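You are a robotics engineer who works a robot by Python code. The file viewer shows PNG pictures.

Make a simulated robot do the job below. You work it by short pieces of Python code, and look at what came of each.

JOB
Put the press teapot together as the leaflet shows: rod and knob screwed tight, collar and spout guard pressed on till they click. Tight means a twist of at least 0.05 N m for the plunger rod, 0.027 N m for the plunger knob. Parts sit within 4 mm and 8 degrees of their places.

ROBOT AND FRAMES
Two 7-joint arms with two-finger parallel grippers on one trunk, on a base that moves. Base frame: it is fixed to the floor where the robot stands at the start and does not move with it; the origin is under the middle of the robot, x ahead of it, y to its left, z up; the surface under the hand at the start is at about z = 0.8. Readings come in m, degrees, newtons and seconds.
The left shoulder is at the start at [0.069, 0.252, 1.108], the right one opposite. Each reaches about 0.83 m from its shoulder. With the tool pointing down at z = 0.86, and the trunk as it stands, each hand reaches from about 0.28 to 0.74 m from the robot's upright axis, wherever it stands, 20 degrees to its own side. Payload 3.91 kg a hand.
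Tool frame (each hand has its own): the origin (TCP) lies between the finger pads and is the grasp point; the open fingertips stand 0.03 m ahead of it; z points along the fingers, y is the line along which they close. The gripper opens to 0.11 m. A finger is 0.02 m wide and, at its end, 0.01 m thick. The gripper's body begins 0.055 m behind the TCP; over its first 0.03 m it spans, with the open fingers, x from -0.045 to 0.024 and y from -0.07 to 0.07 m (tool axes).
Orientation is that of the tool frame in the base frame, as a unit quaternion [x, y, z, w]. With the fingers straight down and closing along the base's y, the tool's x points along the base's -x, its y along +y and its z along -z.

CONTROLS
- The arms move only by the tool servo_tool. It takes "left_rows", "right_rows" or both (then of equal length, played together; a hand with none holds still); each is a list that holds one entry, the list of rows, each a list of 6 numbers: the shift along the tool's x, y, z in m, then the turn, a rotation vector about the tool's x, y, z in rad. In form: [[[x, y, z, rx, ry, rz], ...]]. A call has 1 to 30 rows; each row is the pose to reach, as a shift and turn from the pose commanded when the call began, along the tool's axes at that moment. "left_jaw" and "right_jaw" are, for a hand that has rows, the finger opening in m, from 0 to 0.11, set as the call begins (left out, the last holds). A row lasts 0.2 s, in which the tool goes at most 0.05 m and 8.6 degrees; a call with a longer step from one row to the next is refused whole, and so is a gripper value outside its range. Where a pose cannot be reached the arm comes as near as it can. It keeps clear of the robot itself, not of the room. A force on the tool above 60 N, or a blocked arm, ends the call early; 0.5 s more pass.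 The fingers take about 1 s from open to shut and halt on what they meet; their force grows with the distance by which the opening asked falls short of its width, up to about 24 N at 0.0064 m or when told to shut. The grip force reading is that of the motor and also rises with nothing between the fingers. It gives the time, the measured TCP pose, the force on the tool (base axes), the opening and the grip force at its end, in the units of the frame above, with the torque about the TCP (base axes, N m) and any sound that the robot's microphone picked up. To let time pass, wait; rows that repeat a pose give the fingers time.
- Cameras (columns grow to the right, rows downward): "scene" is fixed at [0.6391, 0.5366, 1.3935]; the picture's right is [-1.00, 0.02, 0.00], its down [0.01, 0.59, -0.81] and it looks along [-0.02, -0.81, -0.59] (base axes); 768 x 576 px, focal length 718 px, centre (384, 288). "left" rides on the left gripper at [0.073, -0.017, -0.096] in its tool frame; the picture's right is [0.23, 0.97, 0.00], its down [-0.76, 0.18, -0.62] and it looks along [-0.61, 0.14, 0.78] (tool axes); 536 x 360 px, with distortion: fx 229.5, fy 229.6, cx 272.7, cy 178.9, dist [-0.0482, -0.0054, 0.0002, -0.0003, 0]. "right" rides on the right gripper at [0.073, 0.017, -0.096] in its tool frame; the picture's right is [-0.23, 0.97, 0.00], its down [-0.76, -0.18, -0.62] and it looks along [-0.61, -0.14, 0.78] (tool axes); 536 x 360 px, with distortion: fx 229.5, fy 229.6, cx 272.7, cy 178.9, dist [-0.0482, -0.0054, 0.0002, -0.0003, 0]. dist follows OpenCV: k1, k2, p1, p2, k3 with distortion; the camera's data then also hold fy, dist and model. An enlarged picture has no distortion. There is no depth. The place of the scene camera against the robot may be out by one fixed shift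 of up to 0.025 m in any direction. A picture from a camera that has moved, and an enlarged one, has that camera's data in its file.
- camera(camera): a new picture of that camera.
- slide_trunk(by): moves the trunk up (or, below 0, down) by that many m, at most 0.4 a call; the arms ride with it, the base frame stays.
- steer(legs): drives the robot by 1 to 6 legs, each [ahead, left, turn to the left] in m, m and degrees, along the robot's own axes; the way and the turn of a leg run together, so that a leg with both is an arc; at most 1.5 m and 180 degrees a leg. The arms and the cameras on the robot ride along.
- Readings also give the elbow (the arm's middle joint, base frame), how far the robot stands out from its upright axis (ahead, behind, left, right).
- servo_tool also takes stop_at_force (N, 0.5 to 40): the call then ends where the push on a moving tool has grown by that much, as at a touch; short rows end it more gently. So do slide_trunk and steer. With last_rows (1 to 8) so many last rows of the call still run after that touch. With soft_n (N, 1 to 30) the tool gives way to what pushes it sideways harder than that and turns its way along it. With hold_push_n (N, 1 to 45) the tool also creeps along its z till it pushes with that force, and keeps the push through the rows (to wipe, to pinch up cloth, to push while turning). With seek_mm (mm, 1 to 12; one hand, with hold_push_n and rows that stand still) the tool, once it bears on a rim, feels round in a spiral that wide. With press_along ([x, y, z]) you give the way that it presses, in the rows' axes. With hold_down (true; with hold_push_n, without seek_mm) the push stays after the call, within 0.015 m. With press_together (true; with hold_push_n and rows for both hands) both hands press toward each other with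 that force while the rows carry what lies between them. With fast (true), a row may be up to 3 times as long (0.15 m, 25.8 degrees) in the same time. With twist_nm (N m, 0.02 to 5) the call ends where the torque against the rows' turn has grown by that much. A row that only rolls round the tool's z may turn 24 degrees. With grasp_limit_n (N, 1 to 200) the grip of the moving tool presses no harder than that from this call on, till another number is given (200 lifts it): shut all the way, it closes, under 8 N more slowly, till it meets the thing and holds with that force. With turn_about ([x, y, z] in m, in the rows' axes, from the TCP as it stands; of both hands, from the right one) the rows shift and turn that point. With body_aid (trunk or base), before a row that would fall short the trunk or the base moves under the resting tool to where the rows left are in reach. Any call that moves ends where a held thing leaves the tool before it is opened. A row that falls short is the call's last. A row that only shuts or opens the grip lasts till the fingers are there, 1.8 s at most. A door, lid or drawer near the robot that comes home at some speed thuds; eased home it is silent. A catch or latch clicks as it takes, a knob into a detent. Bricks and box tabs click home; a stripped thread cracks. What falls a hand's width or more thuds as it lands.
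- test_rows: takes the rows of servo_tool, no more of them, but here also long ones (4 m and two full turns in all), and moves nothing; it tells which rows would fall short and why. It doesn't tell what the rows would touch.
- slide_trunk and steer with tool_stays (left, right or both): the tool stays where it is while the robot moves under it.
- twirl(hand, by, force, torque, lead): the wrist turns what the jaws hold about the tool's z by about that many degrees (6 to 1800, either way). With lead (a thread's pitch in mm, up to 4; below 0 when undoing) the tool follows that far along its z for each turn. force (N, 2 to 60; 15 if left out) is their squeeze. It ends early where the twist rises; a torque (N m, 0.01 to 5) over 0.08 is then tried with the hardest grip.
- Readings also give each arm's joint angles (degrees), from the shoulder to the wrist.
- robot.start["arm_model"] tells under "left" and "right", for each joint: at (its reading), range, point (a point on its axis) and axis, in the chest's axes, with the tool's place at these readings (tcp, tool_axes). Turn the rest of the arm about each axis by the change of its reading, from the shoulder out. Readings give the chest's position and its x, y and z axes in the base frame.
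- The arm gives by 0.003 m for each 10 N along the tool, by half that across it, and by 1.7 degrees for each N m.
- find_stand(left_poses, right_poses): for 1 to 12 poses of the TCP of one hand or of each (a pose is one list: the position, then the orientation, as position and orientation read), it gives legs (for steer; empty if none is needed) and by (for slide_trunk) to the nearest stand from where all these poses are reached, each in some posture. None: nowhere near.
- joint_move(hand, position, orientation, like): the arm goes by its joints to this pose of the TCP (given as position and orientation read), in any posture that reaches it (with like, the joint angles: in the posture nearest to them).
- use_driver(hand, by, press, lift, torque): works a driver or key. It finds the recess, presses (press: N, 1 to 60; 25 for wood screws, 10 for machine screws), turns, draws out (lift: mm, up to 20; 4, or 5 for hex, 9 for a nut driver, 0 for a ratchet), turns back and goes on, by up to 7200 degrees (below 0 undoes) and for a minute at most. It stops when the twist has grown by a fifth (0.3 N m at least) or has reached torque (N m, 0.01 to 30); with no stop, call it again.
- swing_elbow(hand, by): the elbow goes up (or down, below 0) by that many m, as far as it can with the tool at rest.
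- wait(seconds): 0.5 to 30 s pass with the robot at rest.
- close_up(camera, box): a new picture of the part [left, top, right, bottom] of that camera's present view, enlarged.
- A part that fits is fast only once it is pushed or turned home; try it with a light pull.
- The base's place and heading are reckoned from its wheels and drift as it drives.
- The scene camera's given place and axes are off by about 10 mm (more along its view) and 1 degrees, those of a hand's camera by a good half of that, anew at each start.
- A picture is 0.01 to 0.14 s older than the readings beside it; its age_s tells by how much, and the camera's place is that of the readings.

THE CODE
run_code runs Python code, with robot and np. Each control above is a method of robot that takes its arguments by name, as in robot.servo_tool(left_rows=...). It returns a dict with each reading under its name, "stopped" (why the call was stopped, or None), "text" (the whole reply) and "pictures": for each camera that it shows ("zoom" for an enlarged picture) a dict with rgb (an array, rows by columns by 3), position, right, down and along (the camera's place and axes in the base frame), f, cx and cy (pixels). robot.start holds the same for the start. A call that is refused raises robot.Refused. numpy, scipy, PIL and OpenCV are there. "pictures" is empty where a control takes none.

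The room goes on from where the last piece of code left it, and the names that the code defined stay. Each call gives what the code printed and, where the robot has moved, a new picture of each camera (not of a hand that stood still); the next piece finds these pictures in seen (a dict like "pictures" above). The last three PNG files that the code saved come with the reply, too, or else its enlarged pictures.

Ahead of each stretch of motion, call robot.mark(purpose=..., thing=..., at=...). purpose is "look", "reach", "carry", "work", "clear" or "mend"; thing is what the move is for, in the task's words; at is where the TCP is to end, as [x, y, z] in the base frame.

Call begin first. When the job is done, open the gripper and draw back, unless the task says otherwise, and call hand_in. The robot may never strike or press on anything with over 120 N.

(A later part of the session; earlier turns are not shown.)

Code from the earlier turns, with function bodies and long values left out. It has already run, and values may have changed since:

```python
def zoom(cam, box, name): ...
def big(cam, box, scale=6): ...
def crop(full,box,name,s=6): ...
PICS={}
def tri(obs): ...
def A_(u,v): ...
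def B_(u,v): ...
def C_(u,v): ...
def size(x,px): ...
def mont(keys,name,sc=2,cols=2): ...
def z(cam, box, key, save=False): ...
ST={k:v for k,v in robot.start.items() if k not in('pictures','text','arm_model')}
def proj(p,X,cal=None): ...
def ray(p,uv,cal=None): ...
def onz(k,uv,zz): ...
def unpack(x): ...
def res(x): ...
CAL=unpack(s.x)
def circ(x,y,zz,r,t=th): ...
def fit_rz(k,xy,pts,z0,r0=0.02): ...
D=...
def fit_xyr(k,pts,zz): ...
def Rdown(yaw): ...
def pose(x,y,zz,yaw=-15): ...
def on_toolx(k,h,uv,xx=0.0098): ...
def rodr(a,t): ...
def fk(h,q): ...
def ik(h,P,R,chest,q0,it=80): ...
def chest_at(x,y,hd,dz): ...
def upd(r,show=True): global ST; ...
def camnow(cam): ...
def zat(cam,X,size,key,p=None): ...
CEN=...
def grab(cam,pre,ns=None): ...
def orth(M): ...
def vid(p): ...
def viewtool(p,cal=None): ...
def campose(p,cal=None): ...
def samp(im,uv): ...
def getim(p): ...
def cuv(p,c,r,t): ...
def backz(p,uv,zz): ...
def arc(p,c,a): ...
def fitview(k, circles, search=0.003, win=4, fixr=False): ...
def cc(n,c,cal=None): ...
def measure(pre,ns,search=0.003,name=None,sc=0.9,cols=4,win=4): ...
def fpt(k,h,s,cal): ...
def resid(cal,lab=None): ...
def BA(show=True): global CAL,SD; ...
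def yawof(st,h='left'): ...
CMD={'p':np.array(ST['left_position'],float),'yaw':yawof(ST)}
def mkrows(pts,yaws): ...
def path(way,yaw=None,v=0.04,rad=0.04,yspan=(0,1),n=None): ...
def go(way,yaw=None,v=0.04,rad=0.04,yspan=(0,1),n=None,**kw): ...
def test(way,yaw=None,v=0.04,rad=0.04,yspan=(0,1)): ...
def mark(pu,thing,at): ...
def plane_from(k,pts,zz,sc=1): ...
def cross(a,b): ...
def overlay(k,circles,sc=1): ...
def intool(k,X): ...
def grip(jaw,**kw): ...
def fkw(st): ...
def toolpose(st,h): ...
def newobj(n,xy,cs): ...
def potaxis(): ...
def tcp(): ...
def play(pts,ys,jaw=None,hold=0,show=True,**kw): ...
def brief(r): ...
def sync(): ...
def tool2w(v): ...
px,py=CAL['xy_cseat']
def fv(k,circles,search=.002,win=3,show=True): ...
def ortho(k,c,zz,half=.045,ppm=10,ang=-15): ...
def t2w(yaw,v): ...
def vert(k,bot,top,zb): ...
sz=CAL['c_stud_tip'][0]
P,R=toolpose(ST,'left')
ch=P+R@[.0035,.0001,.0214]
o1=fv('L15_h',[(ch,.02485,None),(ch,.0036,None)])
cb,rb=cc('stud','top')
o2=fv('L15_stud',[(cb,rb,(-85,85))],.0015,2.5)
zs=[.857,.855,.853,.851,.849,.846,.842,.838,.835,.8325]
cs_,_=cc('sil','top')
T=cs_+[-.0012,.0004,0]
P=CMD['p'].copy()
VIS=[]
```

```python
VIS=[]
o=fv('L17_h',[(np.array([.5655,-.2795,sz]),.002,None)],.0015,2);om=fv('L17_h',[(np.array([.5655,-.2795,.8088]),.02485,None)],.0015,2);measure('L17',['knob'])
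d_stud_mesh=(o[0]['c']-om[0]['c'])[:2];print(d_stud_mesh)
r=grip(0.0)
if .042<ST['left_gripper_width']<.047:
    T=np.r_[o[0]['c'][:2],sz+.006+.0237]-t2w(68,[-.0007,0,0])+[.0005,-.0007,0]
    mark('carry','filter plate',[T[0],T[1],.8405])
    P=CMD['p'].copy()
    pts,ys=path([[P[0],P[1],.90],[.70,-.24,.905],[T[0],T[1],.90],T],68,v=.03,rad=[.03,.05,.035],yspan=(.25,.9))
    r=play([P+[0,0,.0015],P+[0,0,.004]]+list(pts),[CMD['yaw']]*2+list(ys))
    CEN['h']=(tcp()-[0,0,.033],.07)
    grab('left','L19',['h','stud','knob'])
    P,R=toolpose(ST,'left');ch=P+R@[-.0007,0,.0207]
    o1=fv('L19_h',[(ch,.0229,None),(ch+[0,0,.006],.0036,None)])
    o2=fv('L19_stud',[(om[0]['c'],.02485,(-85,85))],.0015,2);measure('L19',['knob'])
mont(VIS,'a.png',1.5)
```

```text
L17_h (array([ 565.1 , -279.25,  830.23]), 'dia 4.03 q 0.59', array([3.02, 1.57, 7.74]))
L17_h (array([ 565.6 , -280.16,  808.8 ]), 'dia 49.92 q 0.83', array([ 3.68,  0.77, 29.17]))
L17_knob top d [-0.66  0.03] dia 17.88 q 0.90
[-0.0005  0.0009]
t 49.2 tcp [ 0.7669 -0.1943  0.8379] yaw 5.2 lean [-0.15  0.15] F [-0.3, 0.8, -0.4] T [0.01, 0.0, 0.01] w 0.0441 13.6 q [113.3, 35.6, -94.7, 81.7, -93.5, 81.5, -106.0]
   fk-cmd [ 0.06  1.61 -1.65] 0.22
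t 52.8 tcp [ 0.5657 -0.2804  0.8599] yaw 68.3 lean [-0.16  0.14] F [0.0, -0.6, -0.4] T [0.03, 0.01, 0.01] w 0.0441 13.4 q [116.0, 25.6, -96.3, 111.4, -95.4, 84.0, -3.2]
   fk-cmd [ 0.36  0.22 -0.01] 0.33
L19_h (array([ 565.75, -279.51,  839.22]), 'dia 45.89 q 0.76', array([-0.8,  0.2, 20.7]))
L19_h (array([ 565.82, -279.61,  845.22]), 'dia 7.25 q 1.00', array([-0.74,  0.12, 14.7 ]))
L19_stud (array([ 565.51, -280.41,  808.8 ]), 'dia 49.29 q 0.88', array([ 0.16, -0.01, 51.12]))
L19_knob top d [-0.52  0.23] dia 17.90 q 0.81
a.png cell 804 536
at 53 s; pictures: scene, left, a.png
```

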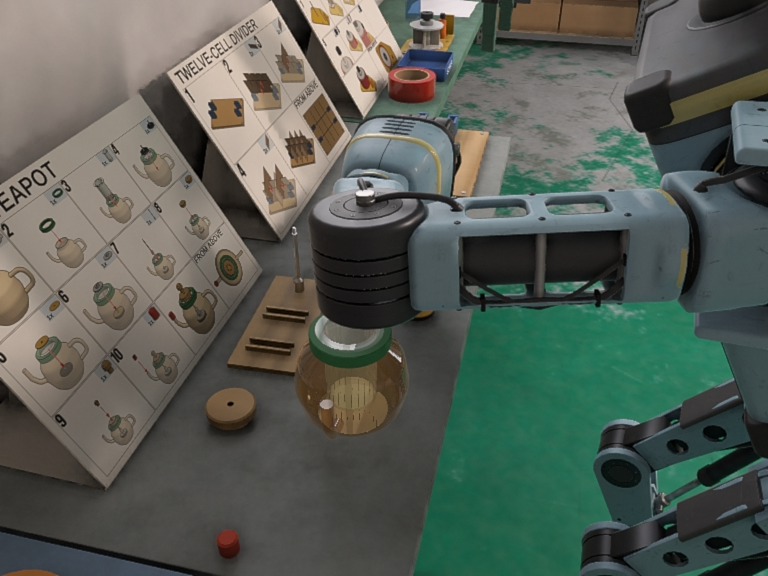

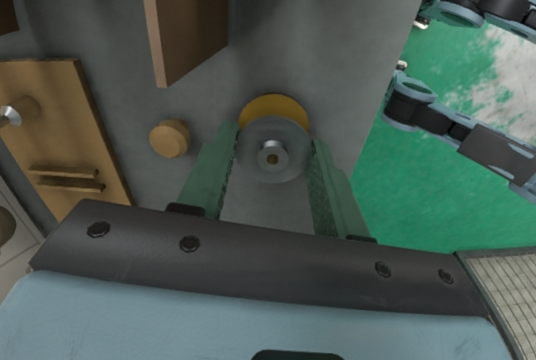

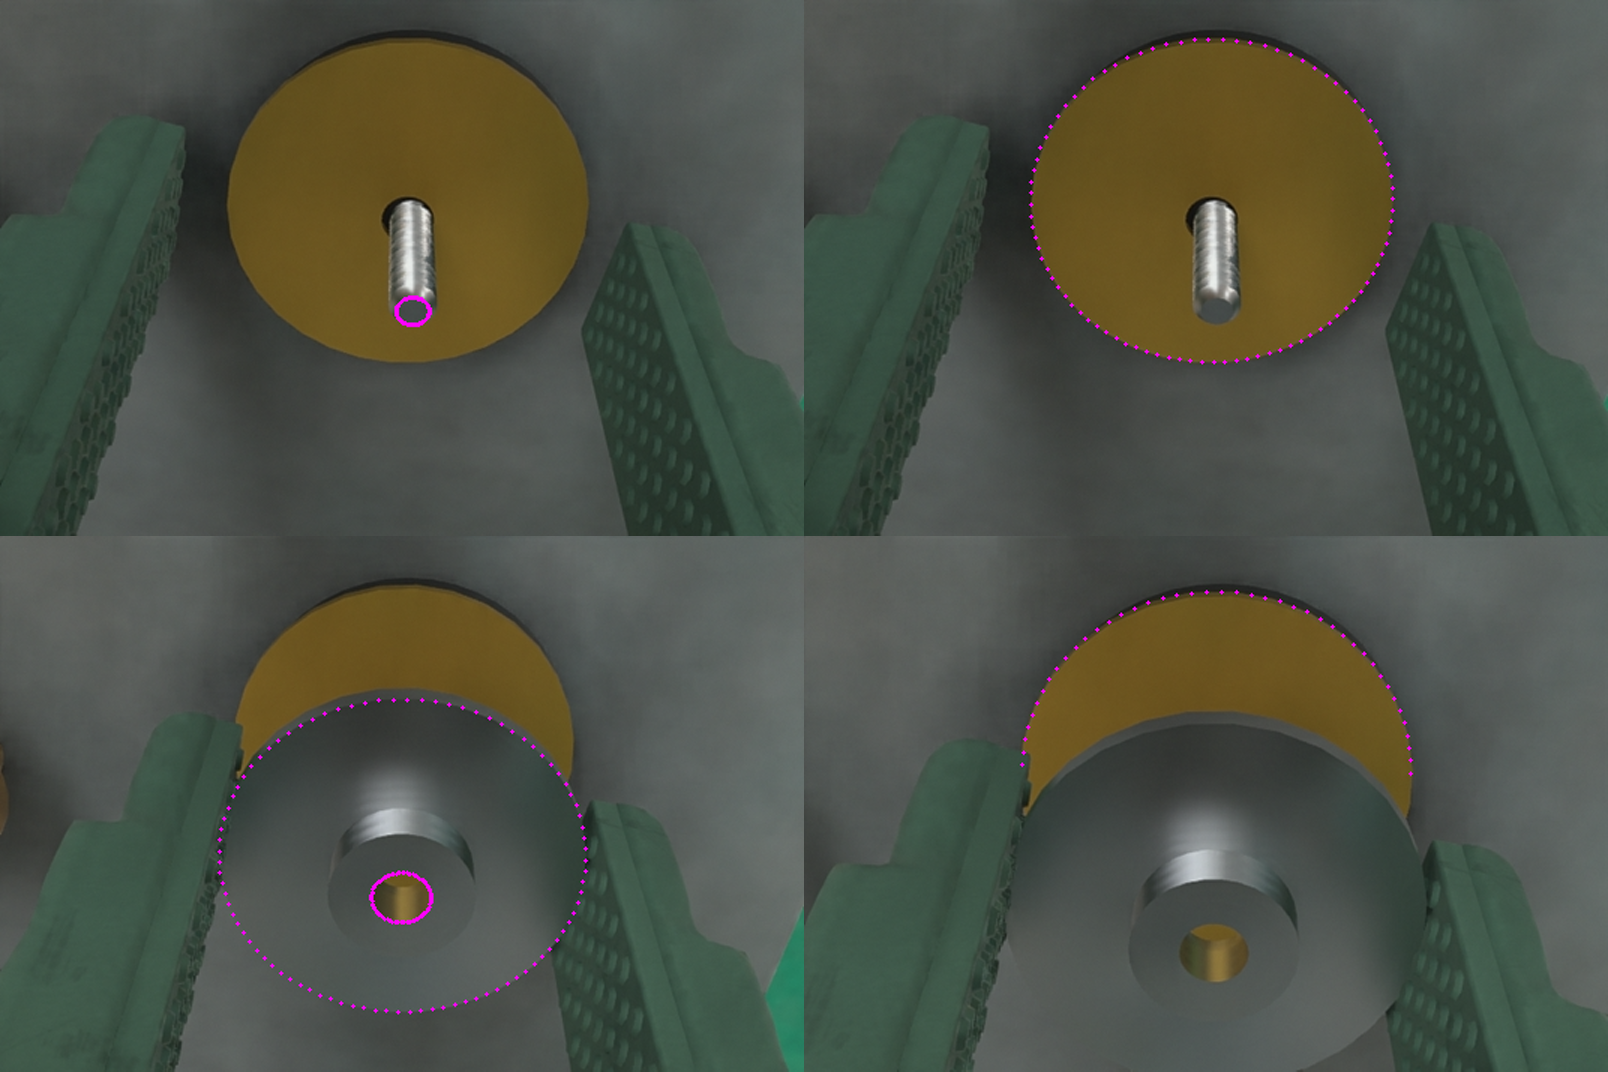

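```python
sync();T=CMD['p']+[-.0007,.00035,0]
zs=[.858,.856,.854,.852,.850,.847,.8435,.8408]
r=play([[T[0],T[1],q] for q in zs],[CMD['yaw']]*len(zs),stop_at_force=2.5)
CEN['h']=(tcp()-[0,0,.022],.065)
if tcp()[2]<.844:
    mark('clear','filter plate',CMD['p']);r=grip(.052)
grab('left','L20',['h','knob']);VIS=[]
zat('left',[.5652,-.2793,.826],.025,'L20_tip')
o=fv('L20_tip',[(np.array([.5652,-.2793,sz]),.002,None)],.001,3);fv('L20_h',[(np.array([.5652,-.2793,.8118]),.0229,None)],.001,2);measure('L20',['knob'])
mont(VIS,'a.png',1.7)
```

```text
t 54.7 tcp [ 0.5652 -0.2804  0.8402] yaw 68.4 lean [-0.14  0.23] F [0.6, -0.7, -0.1] T [-0.01, 0.0, 0.0] w 0.0441 14.2 q [114.1, 25.3, -97.6, 110.7, -97.7, 82.7, -3.2]
   fk-cmd [ 0.21 -0.39 -0.63] 0.04
t 55.3 tcp [ 0.5653 -0.2809  0.8409] yaw 68.4 lean [-0.13  0.13] F [0.9, 0.2, 0.5] T [-0.02, 0.02, 0.02] w 0.0521 0.0 q [114.1, 25.3, -97.5, 110.7, -97.7, 82.7, -3.2]
   fk-cmd [ 0.29 -0.84  0.06] 0.05
L20_tip (array([ 565.56, -279.2 ,  830.23]), 'dia 4.00 q 0.64', array([-1.64,  0.34, 10.63]))
L20_h (array([ 565.35, -280.01,  811.8 ]), 'dia 45.83 q 0.89', array([-0.79,  0.18, 29.06]))
L20_knob top d [-0.03  0.08] dia 17.92 q 0.89
a.png cell 911 607
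at 55 s; pictures: scene, left, a.png
```

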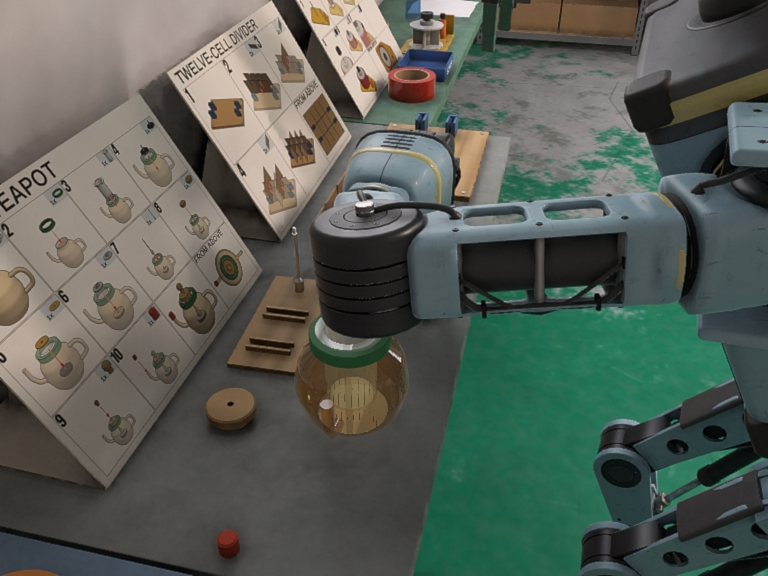

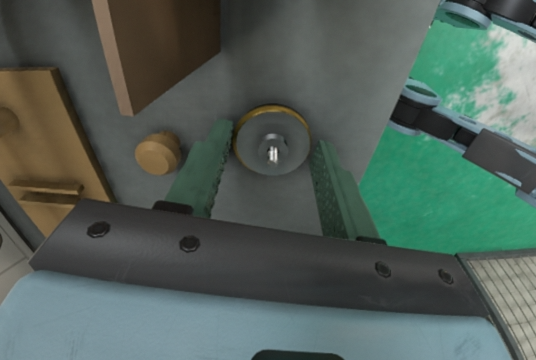

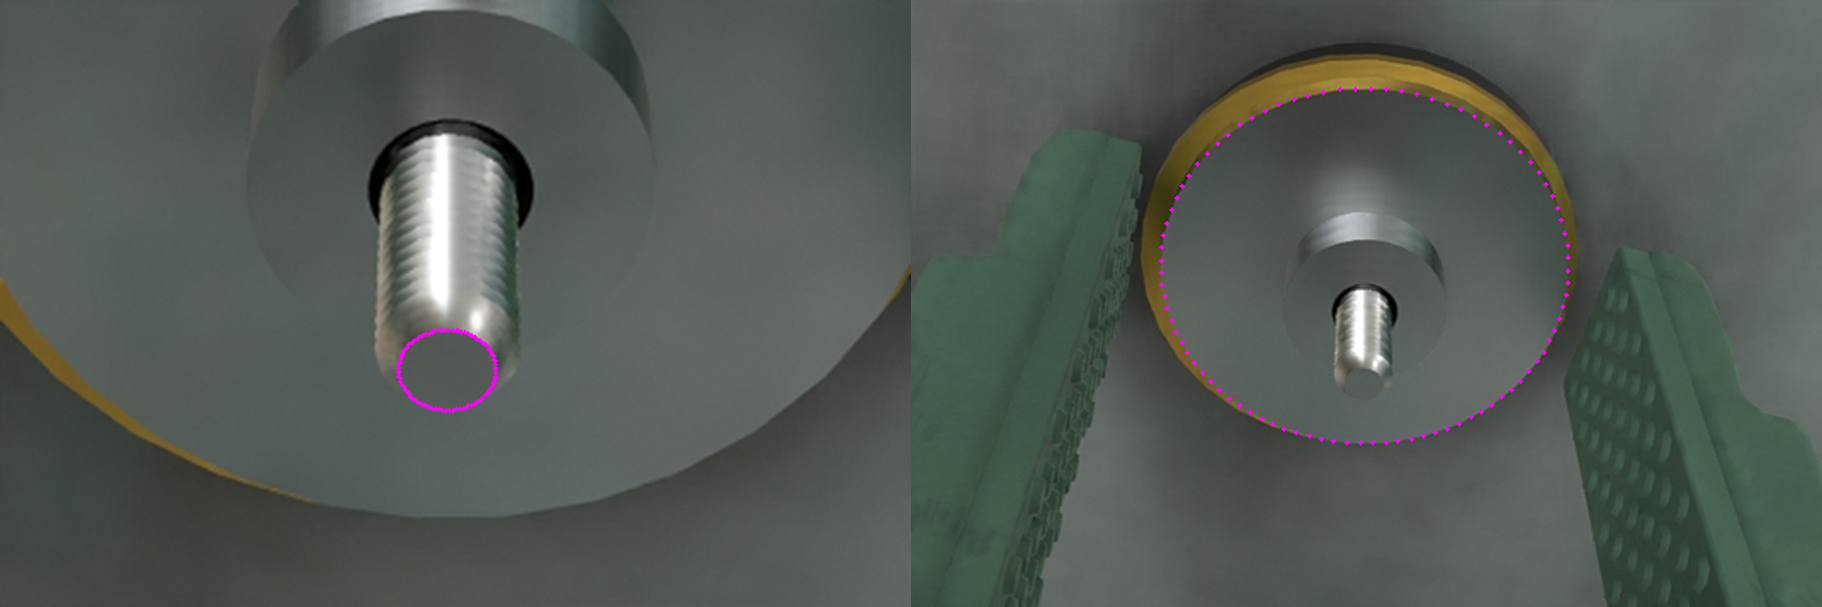

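```python
z('left',[135,165,225,225],'t1');mont(['t1'],'a.png',2)
# scene view at start: near finger (y=+w/2)
def tp(k,uv,axis,val):
    p=dict(PICS[k]);q=dict(p);q['cam']='left';P,R=viewtool(q);o,d=ray(p,uv);o=(o-P)@R;d=d@R;return np.round((o+d*(val-o[axis])/d[axis])*1000,1)
for yy in(.071,.073):
    print([tp('S0f',uv,1,yy) for uv in[(350,238),(480,236),(357,186),(487,182),(296,150),(523,146)]])
print([tp('S0f',uv,1,.069) for uv in[(356,240),(468,240),(330,428),(433,428)]])
print([tp('S6_inf',((u-998)/1.3,v/1.3),1,.066) for u,v in[(1685,275),(1863,140),(1670,205),(1848,65)]])
print([tp('S6_inf',((u-998)/1.3,v/1.3),0,-.0125) for u,v in[(1685,275),(1612,232),(1670,205),(1595,160)]])
```

```text
a.png cell 1072 714
[array([-13.4,  71. , -43.1]), array([ 11.9,  71. , -43.2]), array([-13.7,  71. , -54. ]), array([ 11.2,  71. , -54.5]), array([-26.4,  71. , -61.6]), array([ 16.7,  71. , -61.7])]
[array([-14.1,  73. , -44.1]), array([ 11.2,  73. , -44.1]), array([-14.3,  73. , -55. ]), array([ 10.5,  73. , -55.4]), array([-27. ,  73. , -62.4]), array([ 15.9,  73. , -62.6])]
[array([-11.6,  69. , -41.7]), array([ 10.5,  69. , -41.4]), array([-10.6,  69. ,   0.8]), array([10.9, 69. ,  1.3])]
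[array([-13.2,  66. , -43.3]), array([ 10.5,  66. , -43.4]), array([-13. ,  66. , -53.4]), array([ 10.6,  66. , -54.4])]
[array([-12.5,  64.8, -41.8]), array([-12.5,  52.7, -40.3]), array([-12.5,  65.1, -52.4]), array([-12.5,  52.9, -51.2])]
at 55 s; pictures: a.png
```

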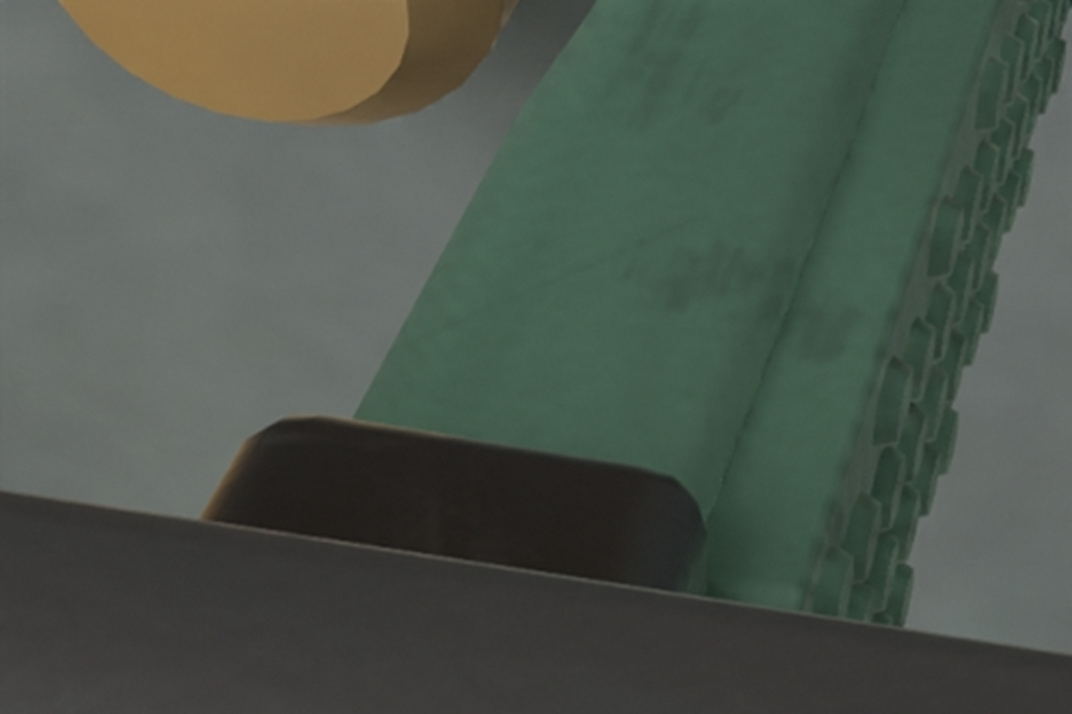

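```python
sync();T=CMD['p']+tool2w([-.0014,.0003,0]);T[2]=.8495
mark('reach','plunger base',T)
r=play([CMD['p']+[0,0,.005],T],[CMD['yaw']]*2,show=False)
r=grip(0.0,grasp_limit_n=200)
if .002<ST['left_gripper_width']<.008:
    T=np.array([px+.0003,py,.984])
    mark('carry','plunger base',[T[0],T[1],.879])
    P=CMD['p'].copy()
    pts,ys=path([[P[0],P[1],1.0],[T[0],T[1],1.0],T],v=.03,rad=[.06,.035])
    r=play([P+[0,0,.0015],P+[0,0,.004]]+list(pts),[CMD['yaw']]*2+list(ys))
    CEN['h']=(tcp()-[0,0,.05],.095)
    grab('left','L21',['h','lid']);grab('scene','S21',['h']);mont(['L21_h','S21_h'],'a.png',1.3)
```

```text
t 56.8 tcp [ 0.5656 -0.2784  0.8489] yaw 68.4 lean [-0.07  0.17] F [0.7, 1.1, 0.7] T [0.01, -0.01, 0.02] w 0.0045 23.9 q [114.8, 25.8, -96.9, 111.4, -96.9, 83.4, -3.1]
   fk-cmd [ 0.09  1.06 -0.55] 0.05
t 60.3 tcp [ 0.6573 -0.0885  0.9828] yaw 68.3 lean [-0.24  0.23] F [0.7, -0.4, -0.6] T [-0.03, -0.03, 0.05] w 0.0045 23.8 q [126.6, 59.7, -86.8, 118.1, -82.0, 96.9, -30.5]
   fk-cmd [ 1.33  0.43 -1.22] -0.08
a.png cell 998 749
at 60 s; pictures: scene, left, a.png
```

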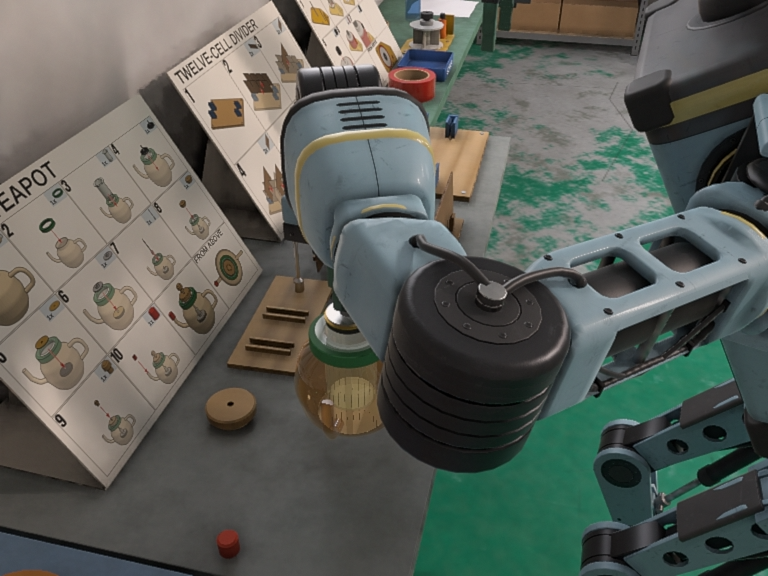

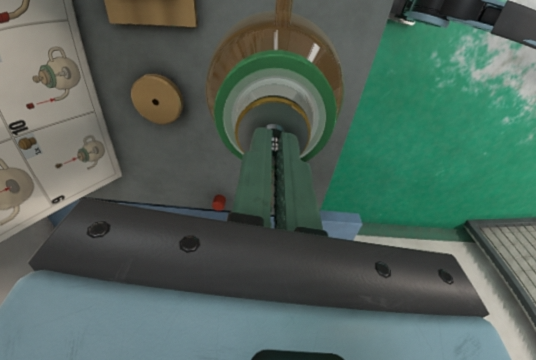

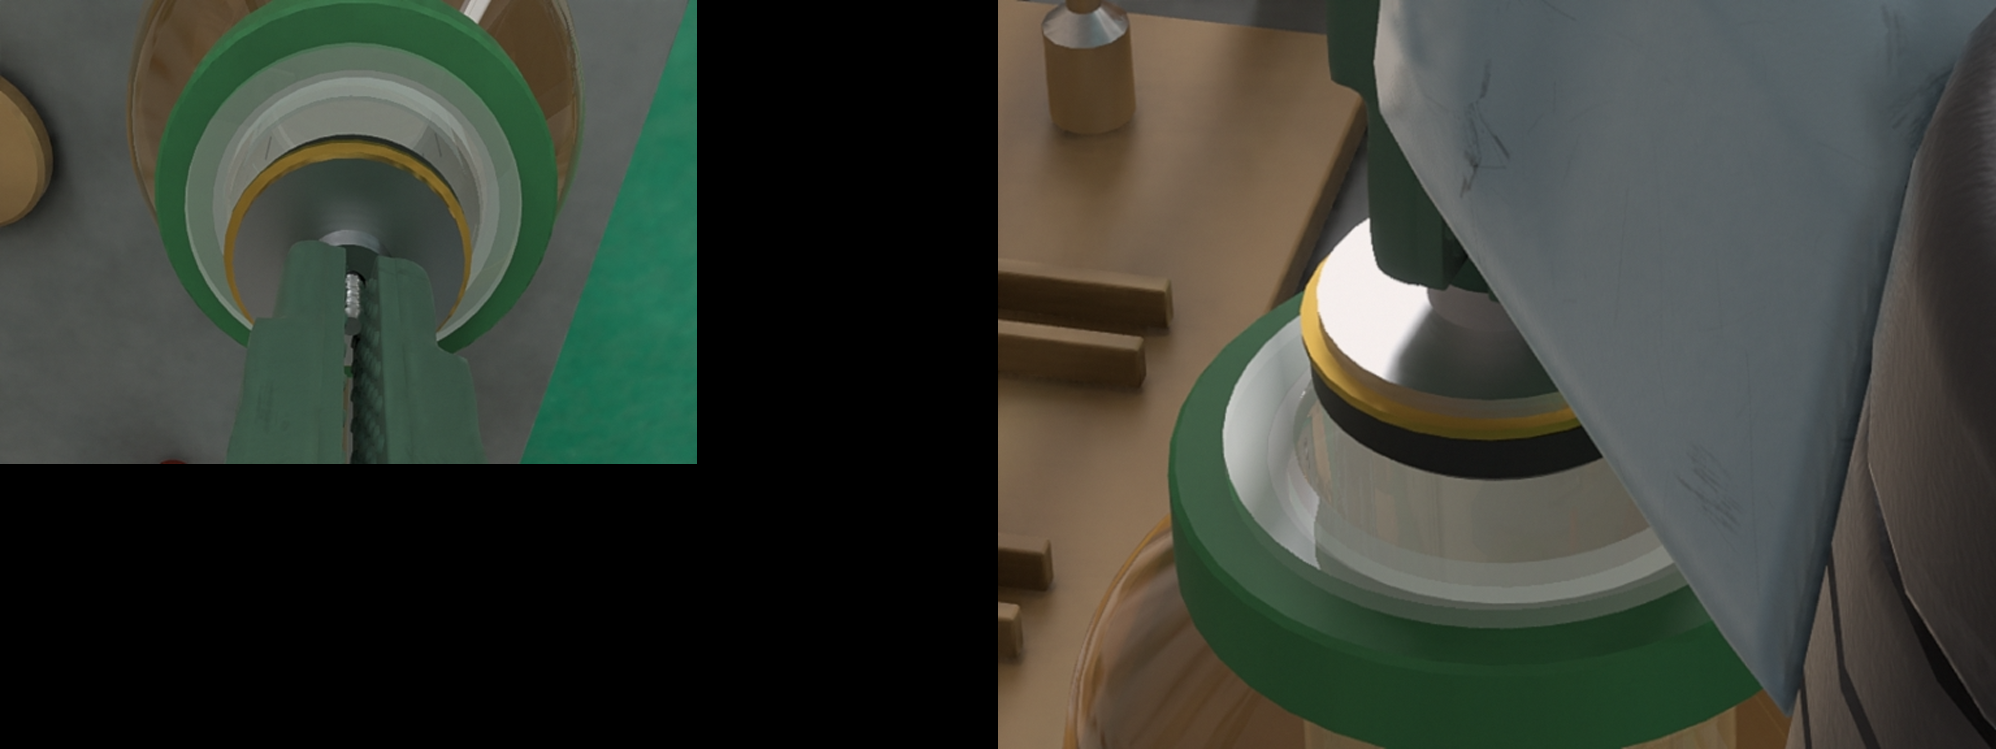

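```python
VIS=[];P=tcp();ci=np.array([px,py,.9242])
oi=fv('L21_h',[(ci,.0369,(-110,110))],.002,2.5);fv('S21_h',[(ci,.0369,(-110,30))],.002,2.5)
om=fv('L21_h',[(P-[0,0,.0402],.02485,(-110,110)),(P-[0,0,.0372],.0229,(-110,110))],.002,2);fv('S21_h',[(P-[0,0,.0402],.02485,(-110,20)),(P-[0,0,.0372],.0229,(-130,20))],.002,2.5)
fv('L11_cpot',[(ci,.0369,None)],.002,2.5)
measure('L21',['lid']);measure('L11',['lid'])
mont(VIS,'a.png',.8,3)
```

```text
L21_h (array([656.08, -89.71, 924.2 ]), 'dia 73.63 q 0.87', array([ 1.69,  0.38, 58.58]))
S21_h (array([656.11, -88.97, 924.2 ]), 'dia 73.93 q 1.00', '')
L21_h (array([657.21, -89.75, 942.58]), 'dia 49.60 q 0.83', array([ 1.27, -0.58, 40.19]))
L21_h (array([657.02, -89.85, 945.58]), 'dia 45.77 q 0.86', array([ 1.42, -0.43, 37.2 ]))
S21_h (array([657.41, -89.6 , 942.58]), 'dia 49.64 q 0.97', '')
S21_h (array([657.24, -89.83, 945.58]), 'dia 45.59 q 0.96', '')
L11_cpot (array([656.29, -88.67, 924.2 ]), 'dia 73.88 q 0.78', array([ 0.18,  0.19, 27.86]))
L21_lid hole d [-0.05  0.26] dia 8.17 q 1.00
L21_lid top d [0.12 0.28] dia 54.12 q 0.58
L11_lid hole d [0.66 0.85] dia 8.18 q 1.00
L11_lid top d [0.7  0.89] dia 54.13 q 0.67
a.png cell 614 461
at 60 s; pictures: a.png
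```

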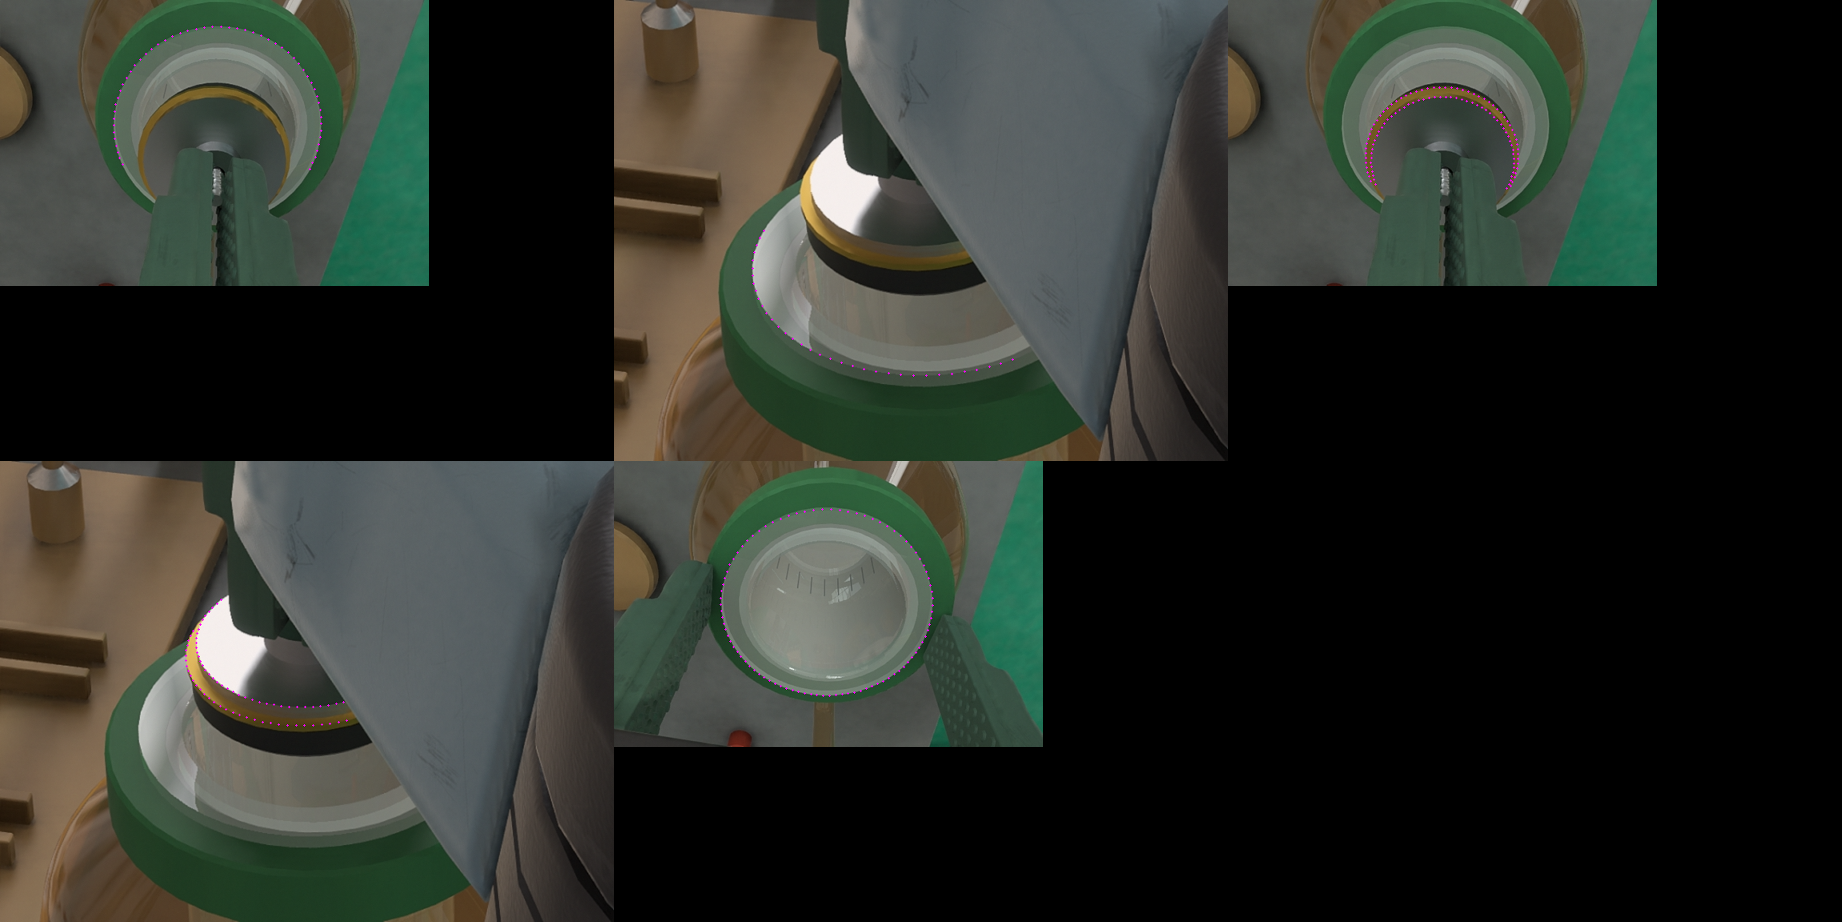

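```python
sync();T=CMD['p']+[-.0009,0,0]
zs=list(np.arange(.979,.884,-.0048))+[.8845,.882,.880,.878,.876,.874,.872]
# follow the true vertical in spite of the tool's slight lean
r=play([[T[0],T[1],q] for q in zs],[CMD['yaw']]*len(zs),stop_at_force=2.5)
CEN['bot']=([px,py,.85],.09)
grab('left','L22',['lid']);grab('scene','S22',['bot']);mont(['S22_bot'],'a.png',1.3)
```

```text
t 66.0 tcp [ 0.6554 -0.0883  0.8797] yaw 68.3 lean [-0.1   0.18] F [-0.2, -0.3, 0.2] T [0.0, 0.01, -0.01] w 0.0045 24.4 q [115.9, 60.2, -93.1, 119.4, -94.3, 85.8, -30.1]
   | stopped in row 26 (left hand): the force on the tool changed by as much as was asked; the commanded pose now lies on the row's line, as far along as the tool got
   fk-cmd [0. 0. 0.] 0.0
a.png cell 998 749
at 66 s; pictures: scene, left, a.png
```

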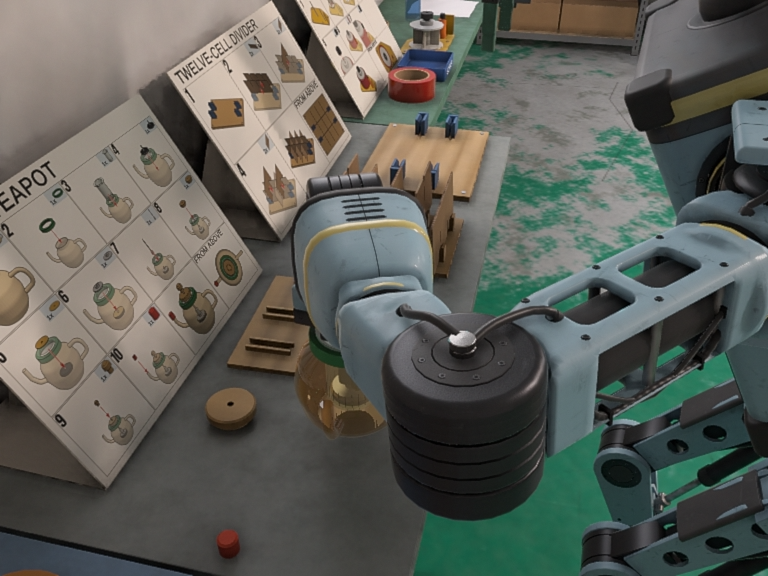

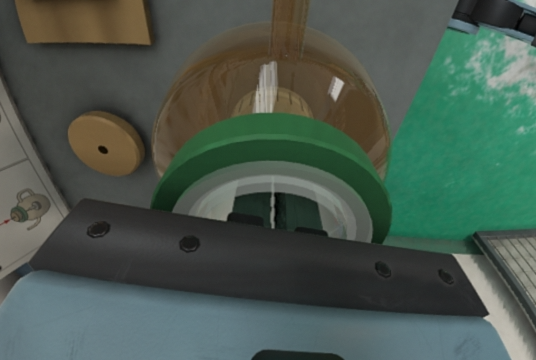

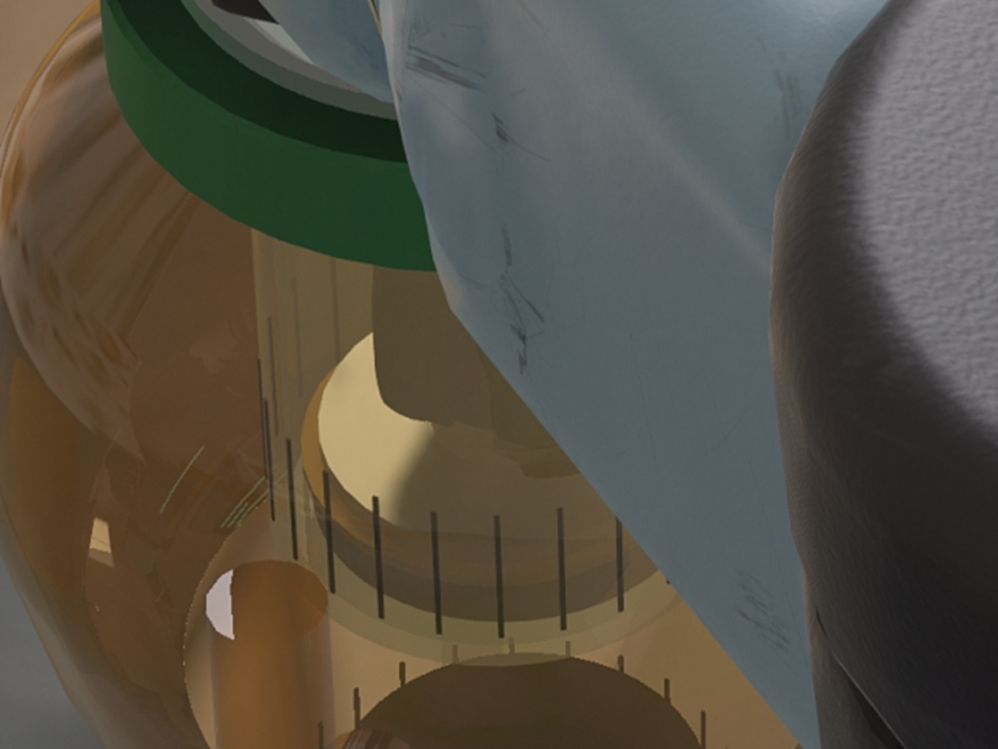

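```python
P=CMD['p'].copy()
mark('clear','plunger base',[P[0],P[1],.975])
r=grip(.012,show=False)
rx,ry=CAL['xy_rod'];rz=CAL['c_rod_tip'][0]
zs=[.883,.892,.908,.93,.952,.97]
r=play([[P[0],P[1],q] for q in zs],[CMD['yaw']]*len(zs))
mark('reach','plunger rod',[rx,ry,.901])
r=go([[P[0],P[1],.985],[rx,ry,.985],[rx,ry,.901]],120,v=.035,jaw=.03,rad=[.014,.04],yspan=(.05,.75))
CEN['rodtop']=([rx,ry,.9],.045);CEN['rodbot']=([rx,ry,.82],.04)
grab('left','L23',['rodtop','rodbot','knob']);grab('scene','S23',['bot','rodtop','cpot']);mont(['L23_rodtop','L23_rodbot'],'a.png',1.6);mont(['S23_bot','S23_rodtop'],'b.png',1.2)
```

```text
t 69.0 tcp [ 0.6562 -0.0882  0.971 ] yaw 68.3 lean [-0.07  0.13] F [0.2, -0.3, -0.6] T [0.01, 0.01, 0.02] w 0.0125 0.0 q [123.7, 60.0, -85.7, 118.9, -84.0, 96.2, -30.2]
   fk-cmd [0.75 0.11 0.96] 0.0
t 71.8 tcp [ 0.7317 -0.3276  0.9013] yaw 119.8 lean [-0.24  0.19] F [0.1, 0.5, 0.7] T [-0.01, 0.03, 0.0] w 0.0302 0.2 q [119.0, 15.9, -92.8, 69.6, -89.0, 87.5, 15.7]
   fk-cmd [-0.18 -0.69  0.33] -0.2
a.png cell 858 571
b.png cell 922 691
at 72 s; pictures: scene, left, a.png, b.png
```

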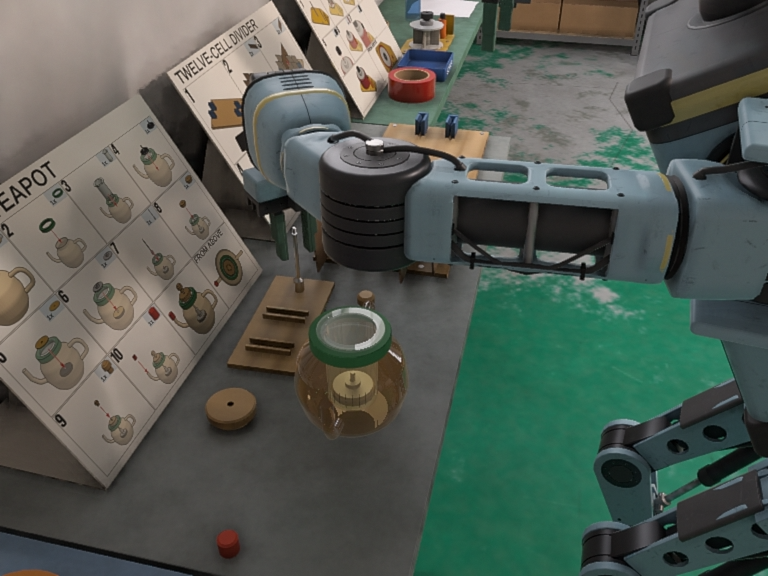

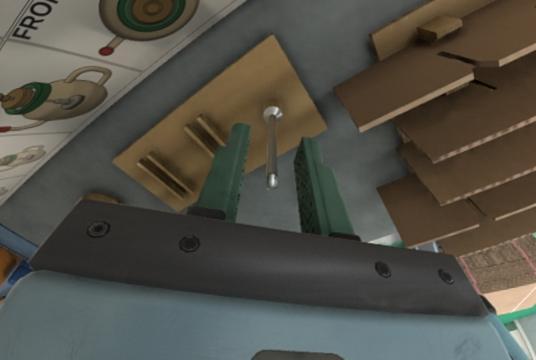

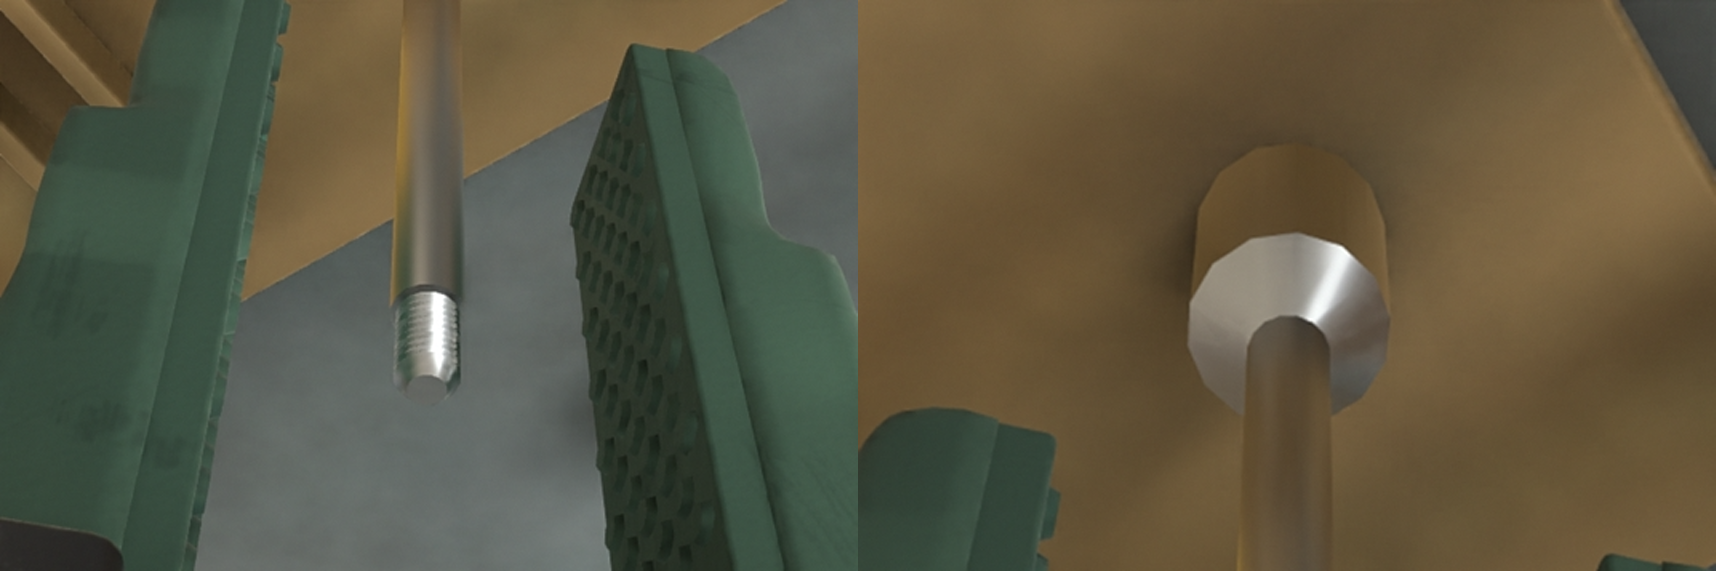

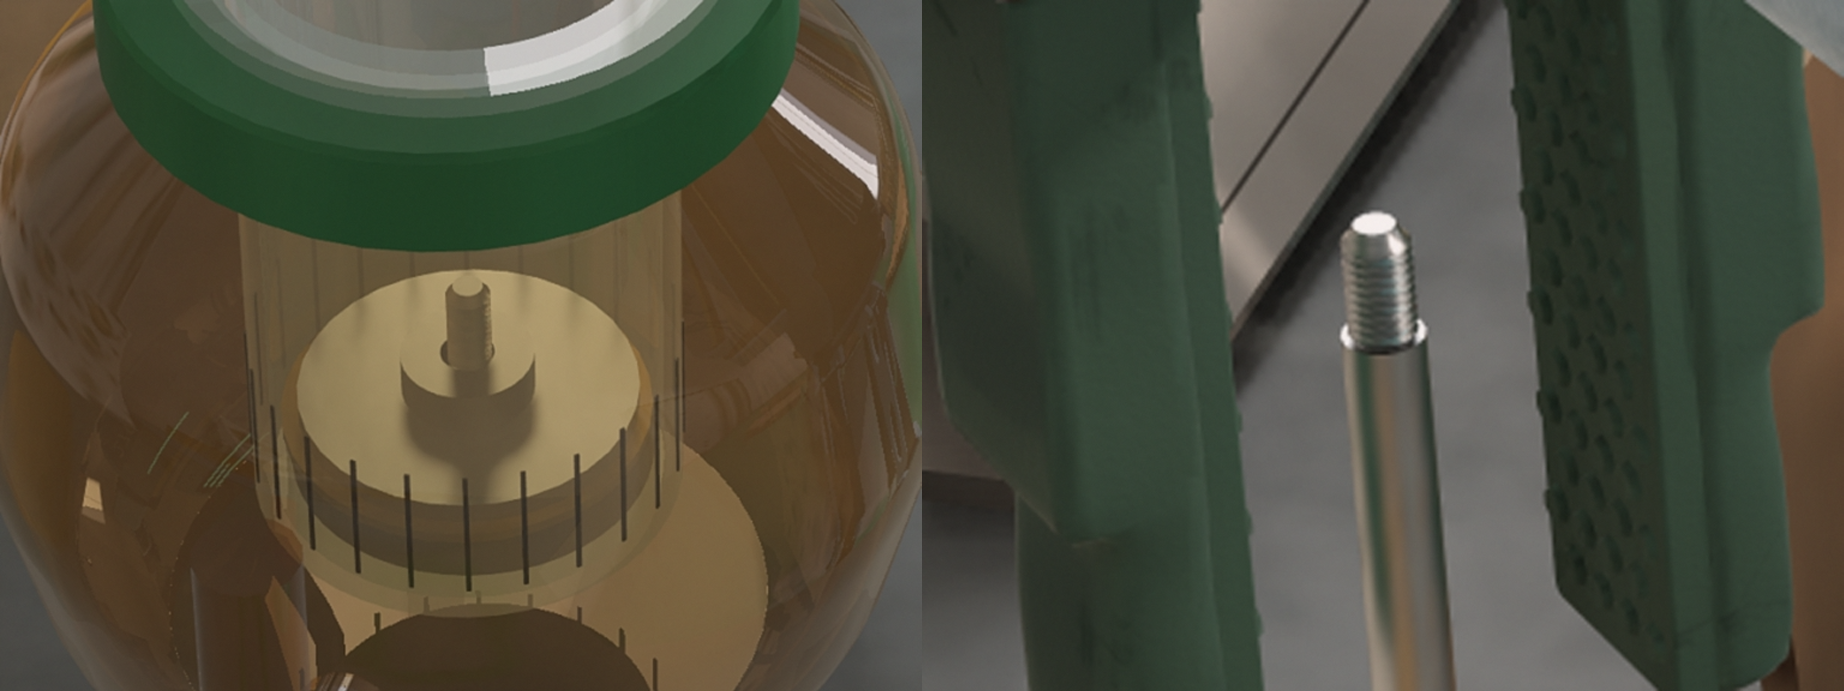

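```python
VIS=[];ct,_=cc('rod','tip')
for c_,pts in D['rodtip'].items(): print(c_,fit_rz('S0',ct,pts,{'sh':.9,'cone':.83,'sl':.825,'bot':.806}[c_],.005))
ot=fv('L23_rodtop',[(ct,.0016,None)],.0015,3);osl=fv('L23_rodbot',[(np.r_[ct[:2],.8235],.007,None)],.002,3)
zat('scene',[px,py,.853],.03,'S23_tip')
os_=fv('S23_tip',[(np.array([px,py,.861]),.002,None)],.002,3);fv('S23_bot',[(np.array([px,py,.8425]),.0229,None)],.002,3)
fv('S23_cpot',[(np.array([px,py,.9242]),.0369,None)],.002,2.5)
measure('L23',['knob']);mont(VIS,'a.png',.8,3)
```

```text
sh (array([0.8802, 0.0355]), array([ 1.2672,  0.8023, -2.0695]))
cone (array([0.8292, 0.0031]), array([ 0.1653, -0.202 ,  0.0367]))
sl (array([0.8251, 0.0072]), array([-0.0856,  0.1015, -0.0159]))
bot (array([0.8074, 0.0071]), array([-0.1678,  0.1888, -0.021 ]))
L23_rodtop (array([ 732.21, -328.47,  911.11]), 'dia 3.17 q 0.44', array([ 0.93,  0.  , -9.78]))
L23_rodbot (array([ 731.47, -325.87,  823.5 ]), 'dia 14.08 q 0.36', array([-1.26, -0.82, 77.84]))
S23_tip (array([654.23, -88.  , 861.  ]), 'dia 4.00 q 0.88', '')
S23_bot (array([654.6 , -88.87, 842.5 ]), 'dia 45.83 q 0.96', '')
S23_cpot (array([654.86, -88.52, 924.2 ]), 'dia 73.87 q 0.98', '')
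L23_knob top d [-2.31  2.23] dia 17.83 q 0.24
a.png cell 614 461
at 72 s; pictures: a.png
```

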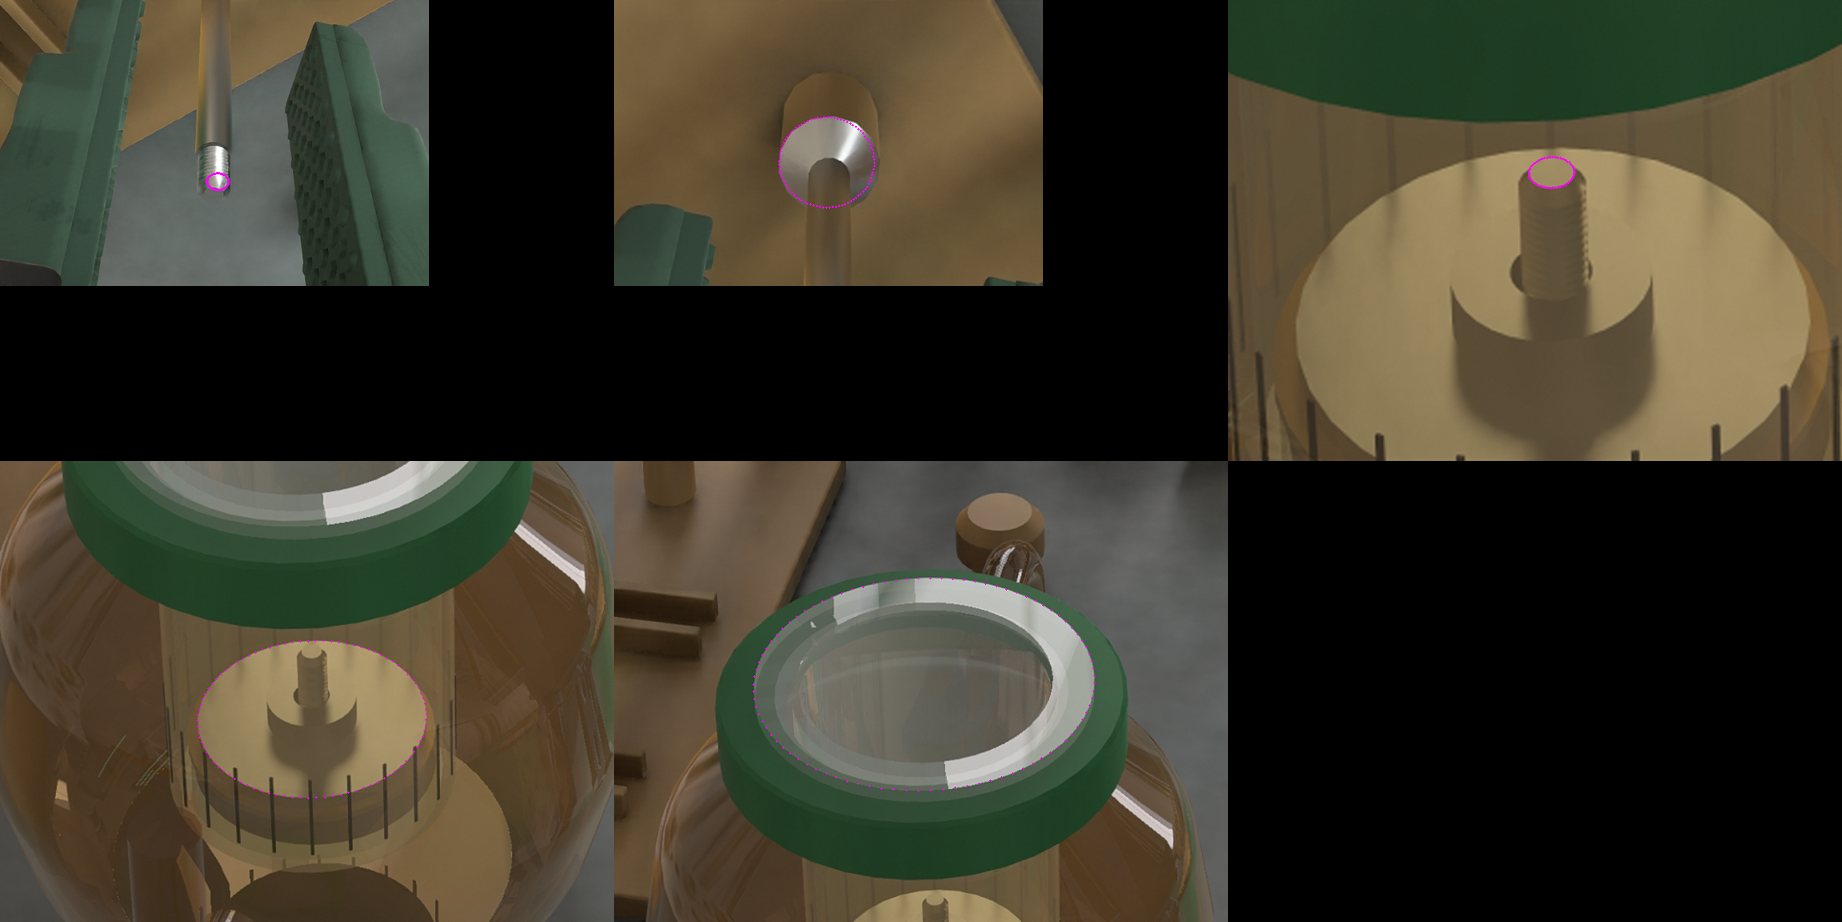

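```python
VIS=[]
X=onz('L23_rodtop',(427/1.6,390/1.6),ct[2]);print(intool('L23_rodtop',X)*1000)
ot=fv('L23_rodtop',[(X,.0016,None)],.0001,2);osl=fv('L23_rodbot',[(np.r_[ct[:2],.8251],.007,None)],.002,3)
zat('scene',ct,.02,'t1');fv('t1',[(ct,.0016,None)],.001,3)
mont(VIS,'a.png',.8,3)
```

```text
[-1.7635 -0.0436 -9.7674]
L23_rodtop (array([ 730.91, -326.05,  911.11]), 'dia 3.04 q 0.78', array([-1.82, -0.06, -9.77]))
L23_rodbot (array([ 731.41, -326.36,  825.1 ]), 'dia 14.86 q 0.76', array([-0.87, -0.52, 76.24]))
t1 (array([ 731.65, -326.17,  911.11]), 'dia 3.10 q 0.92', '')
a.png cell 614 461
at 72 s; pictures: a.png
```

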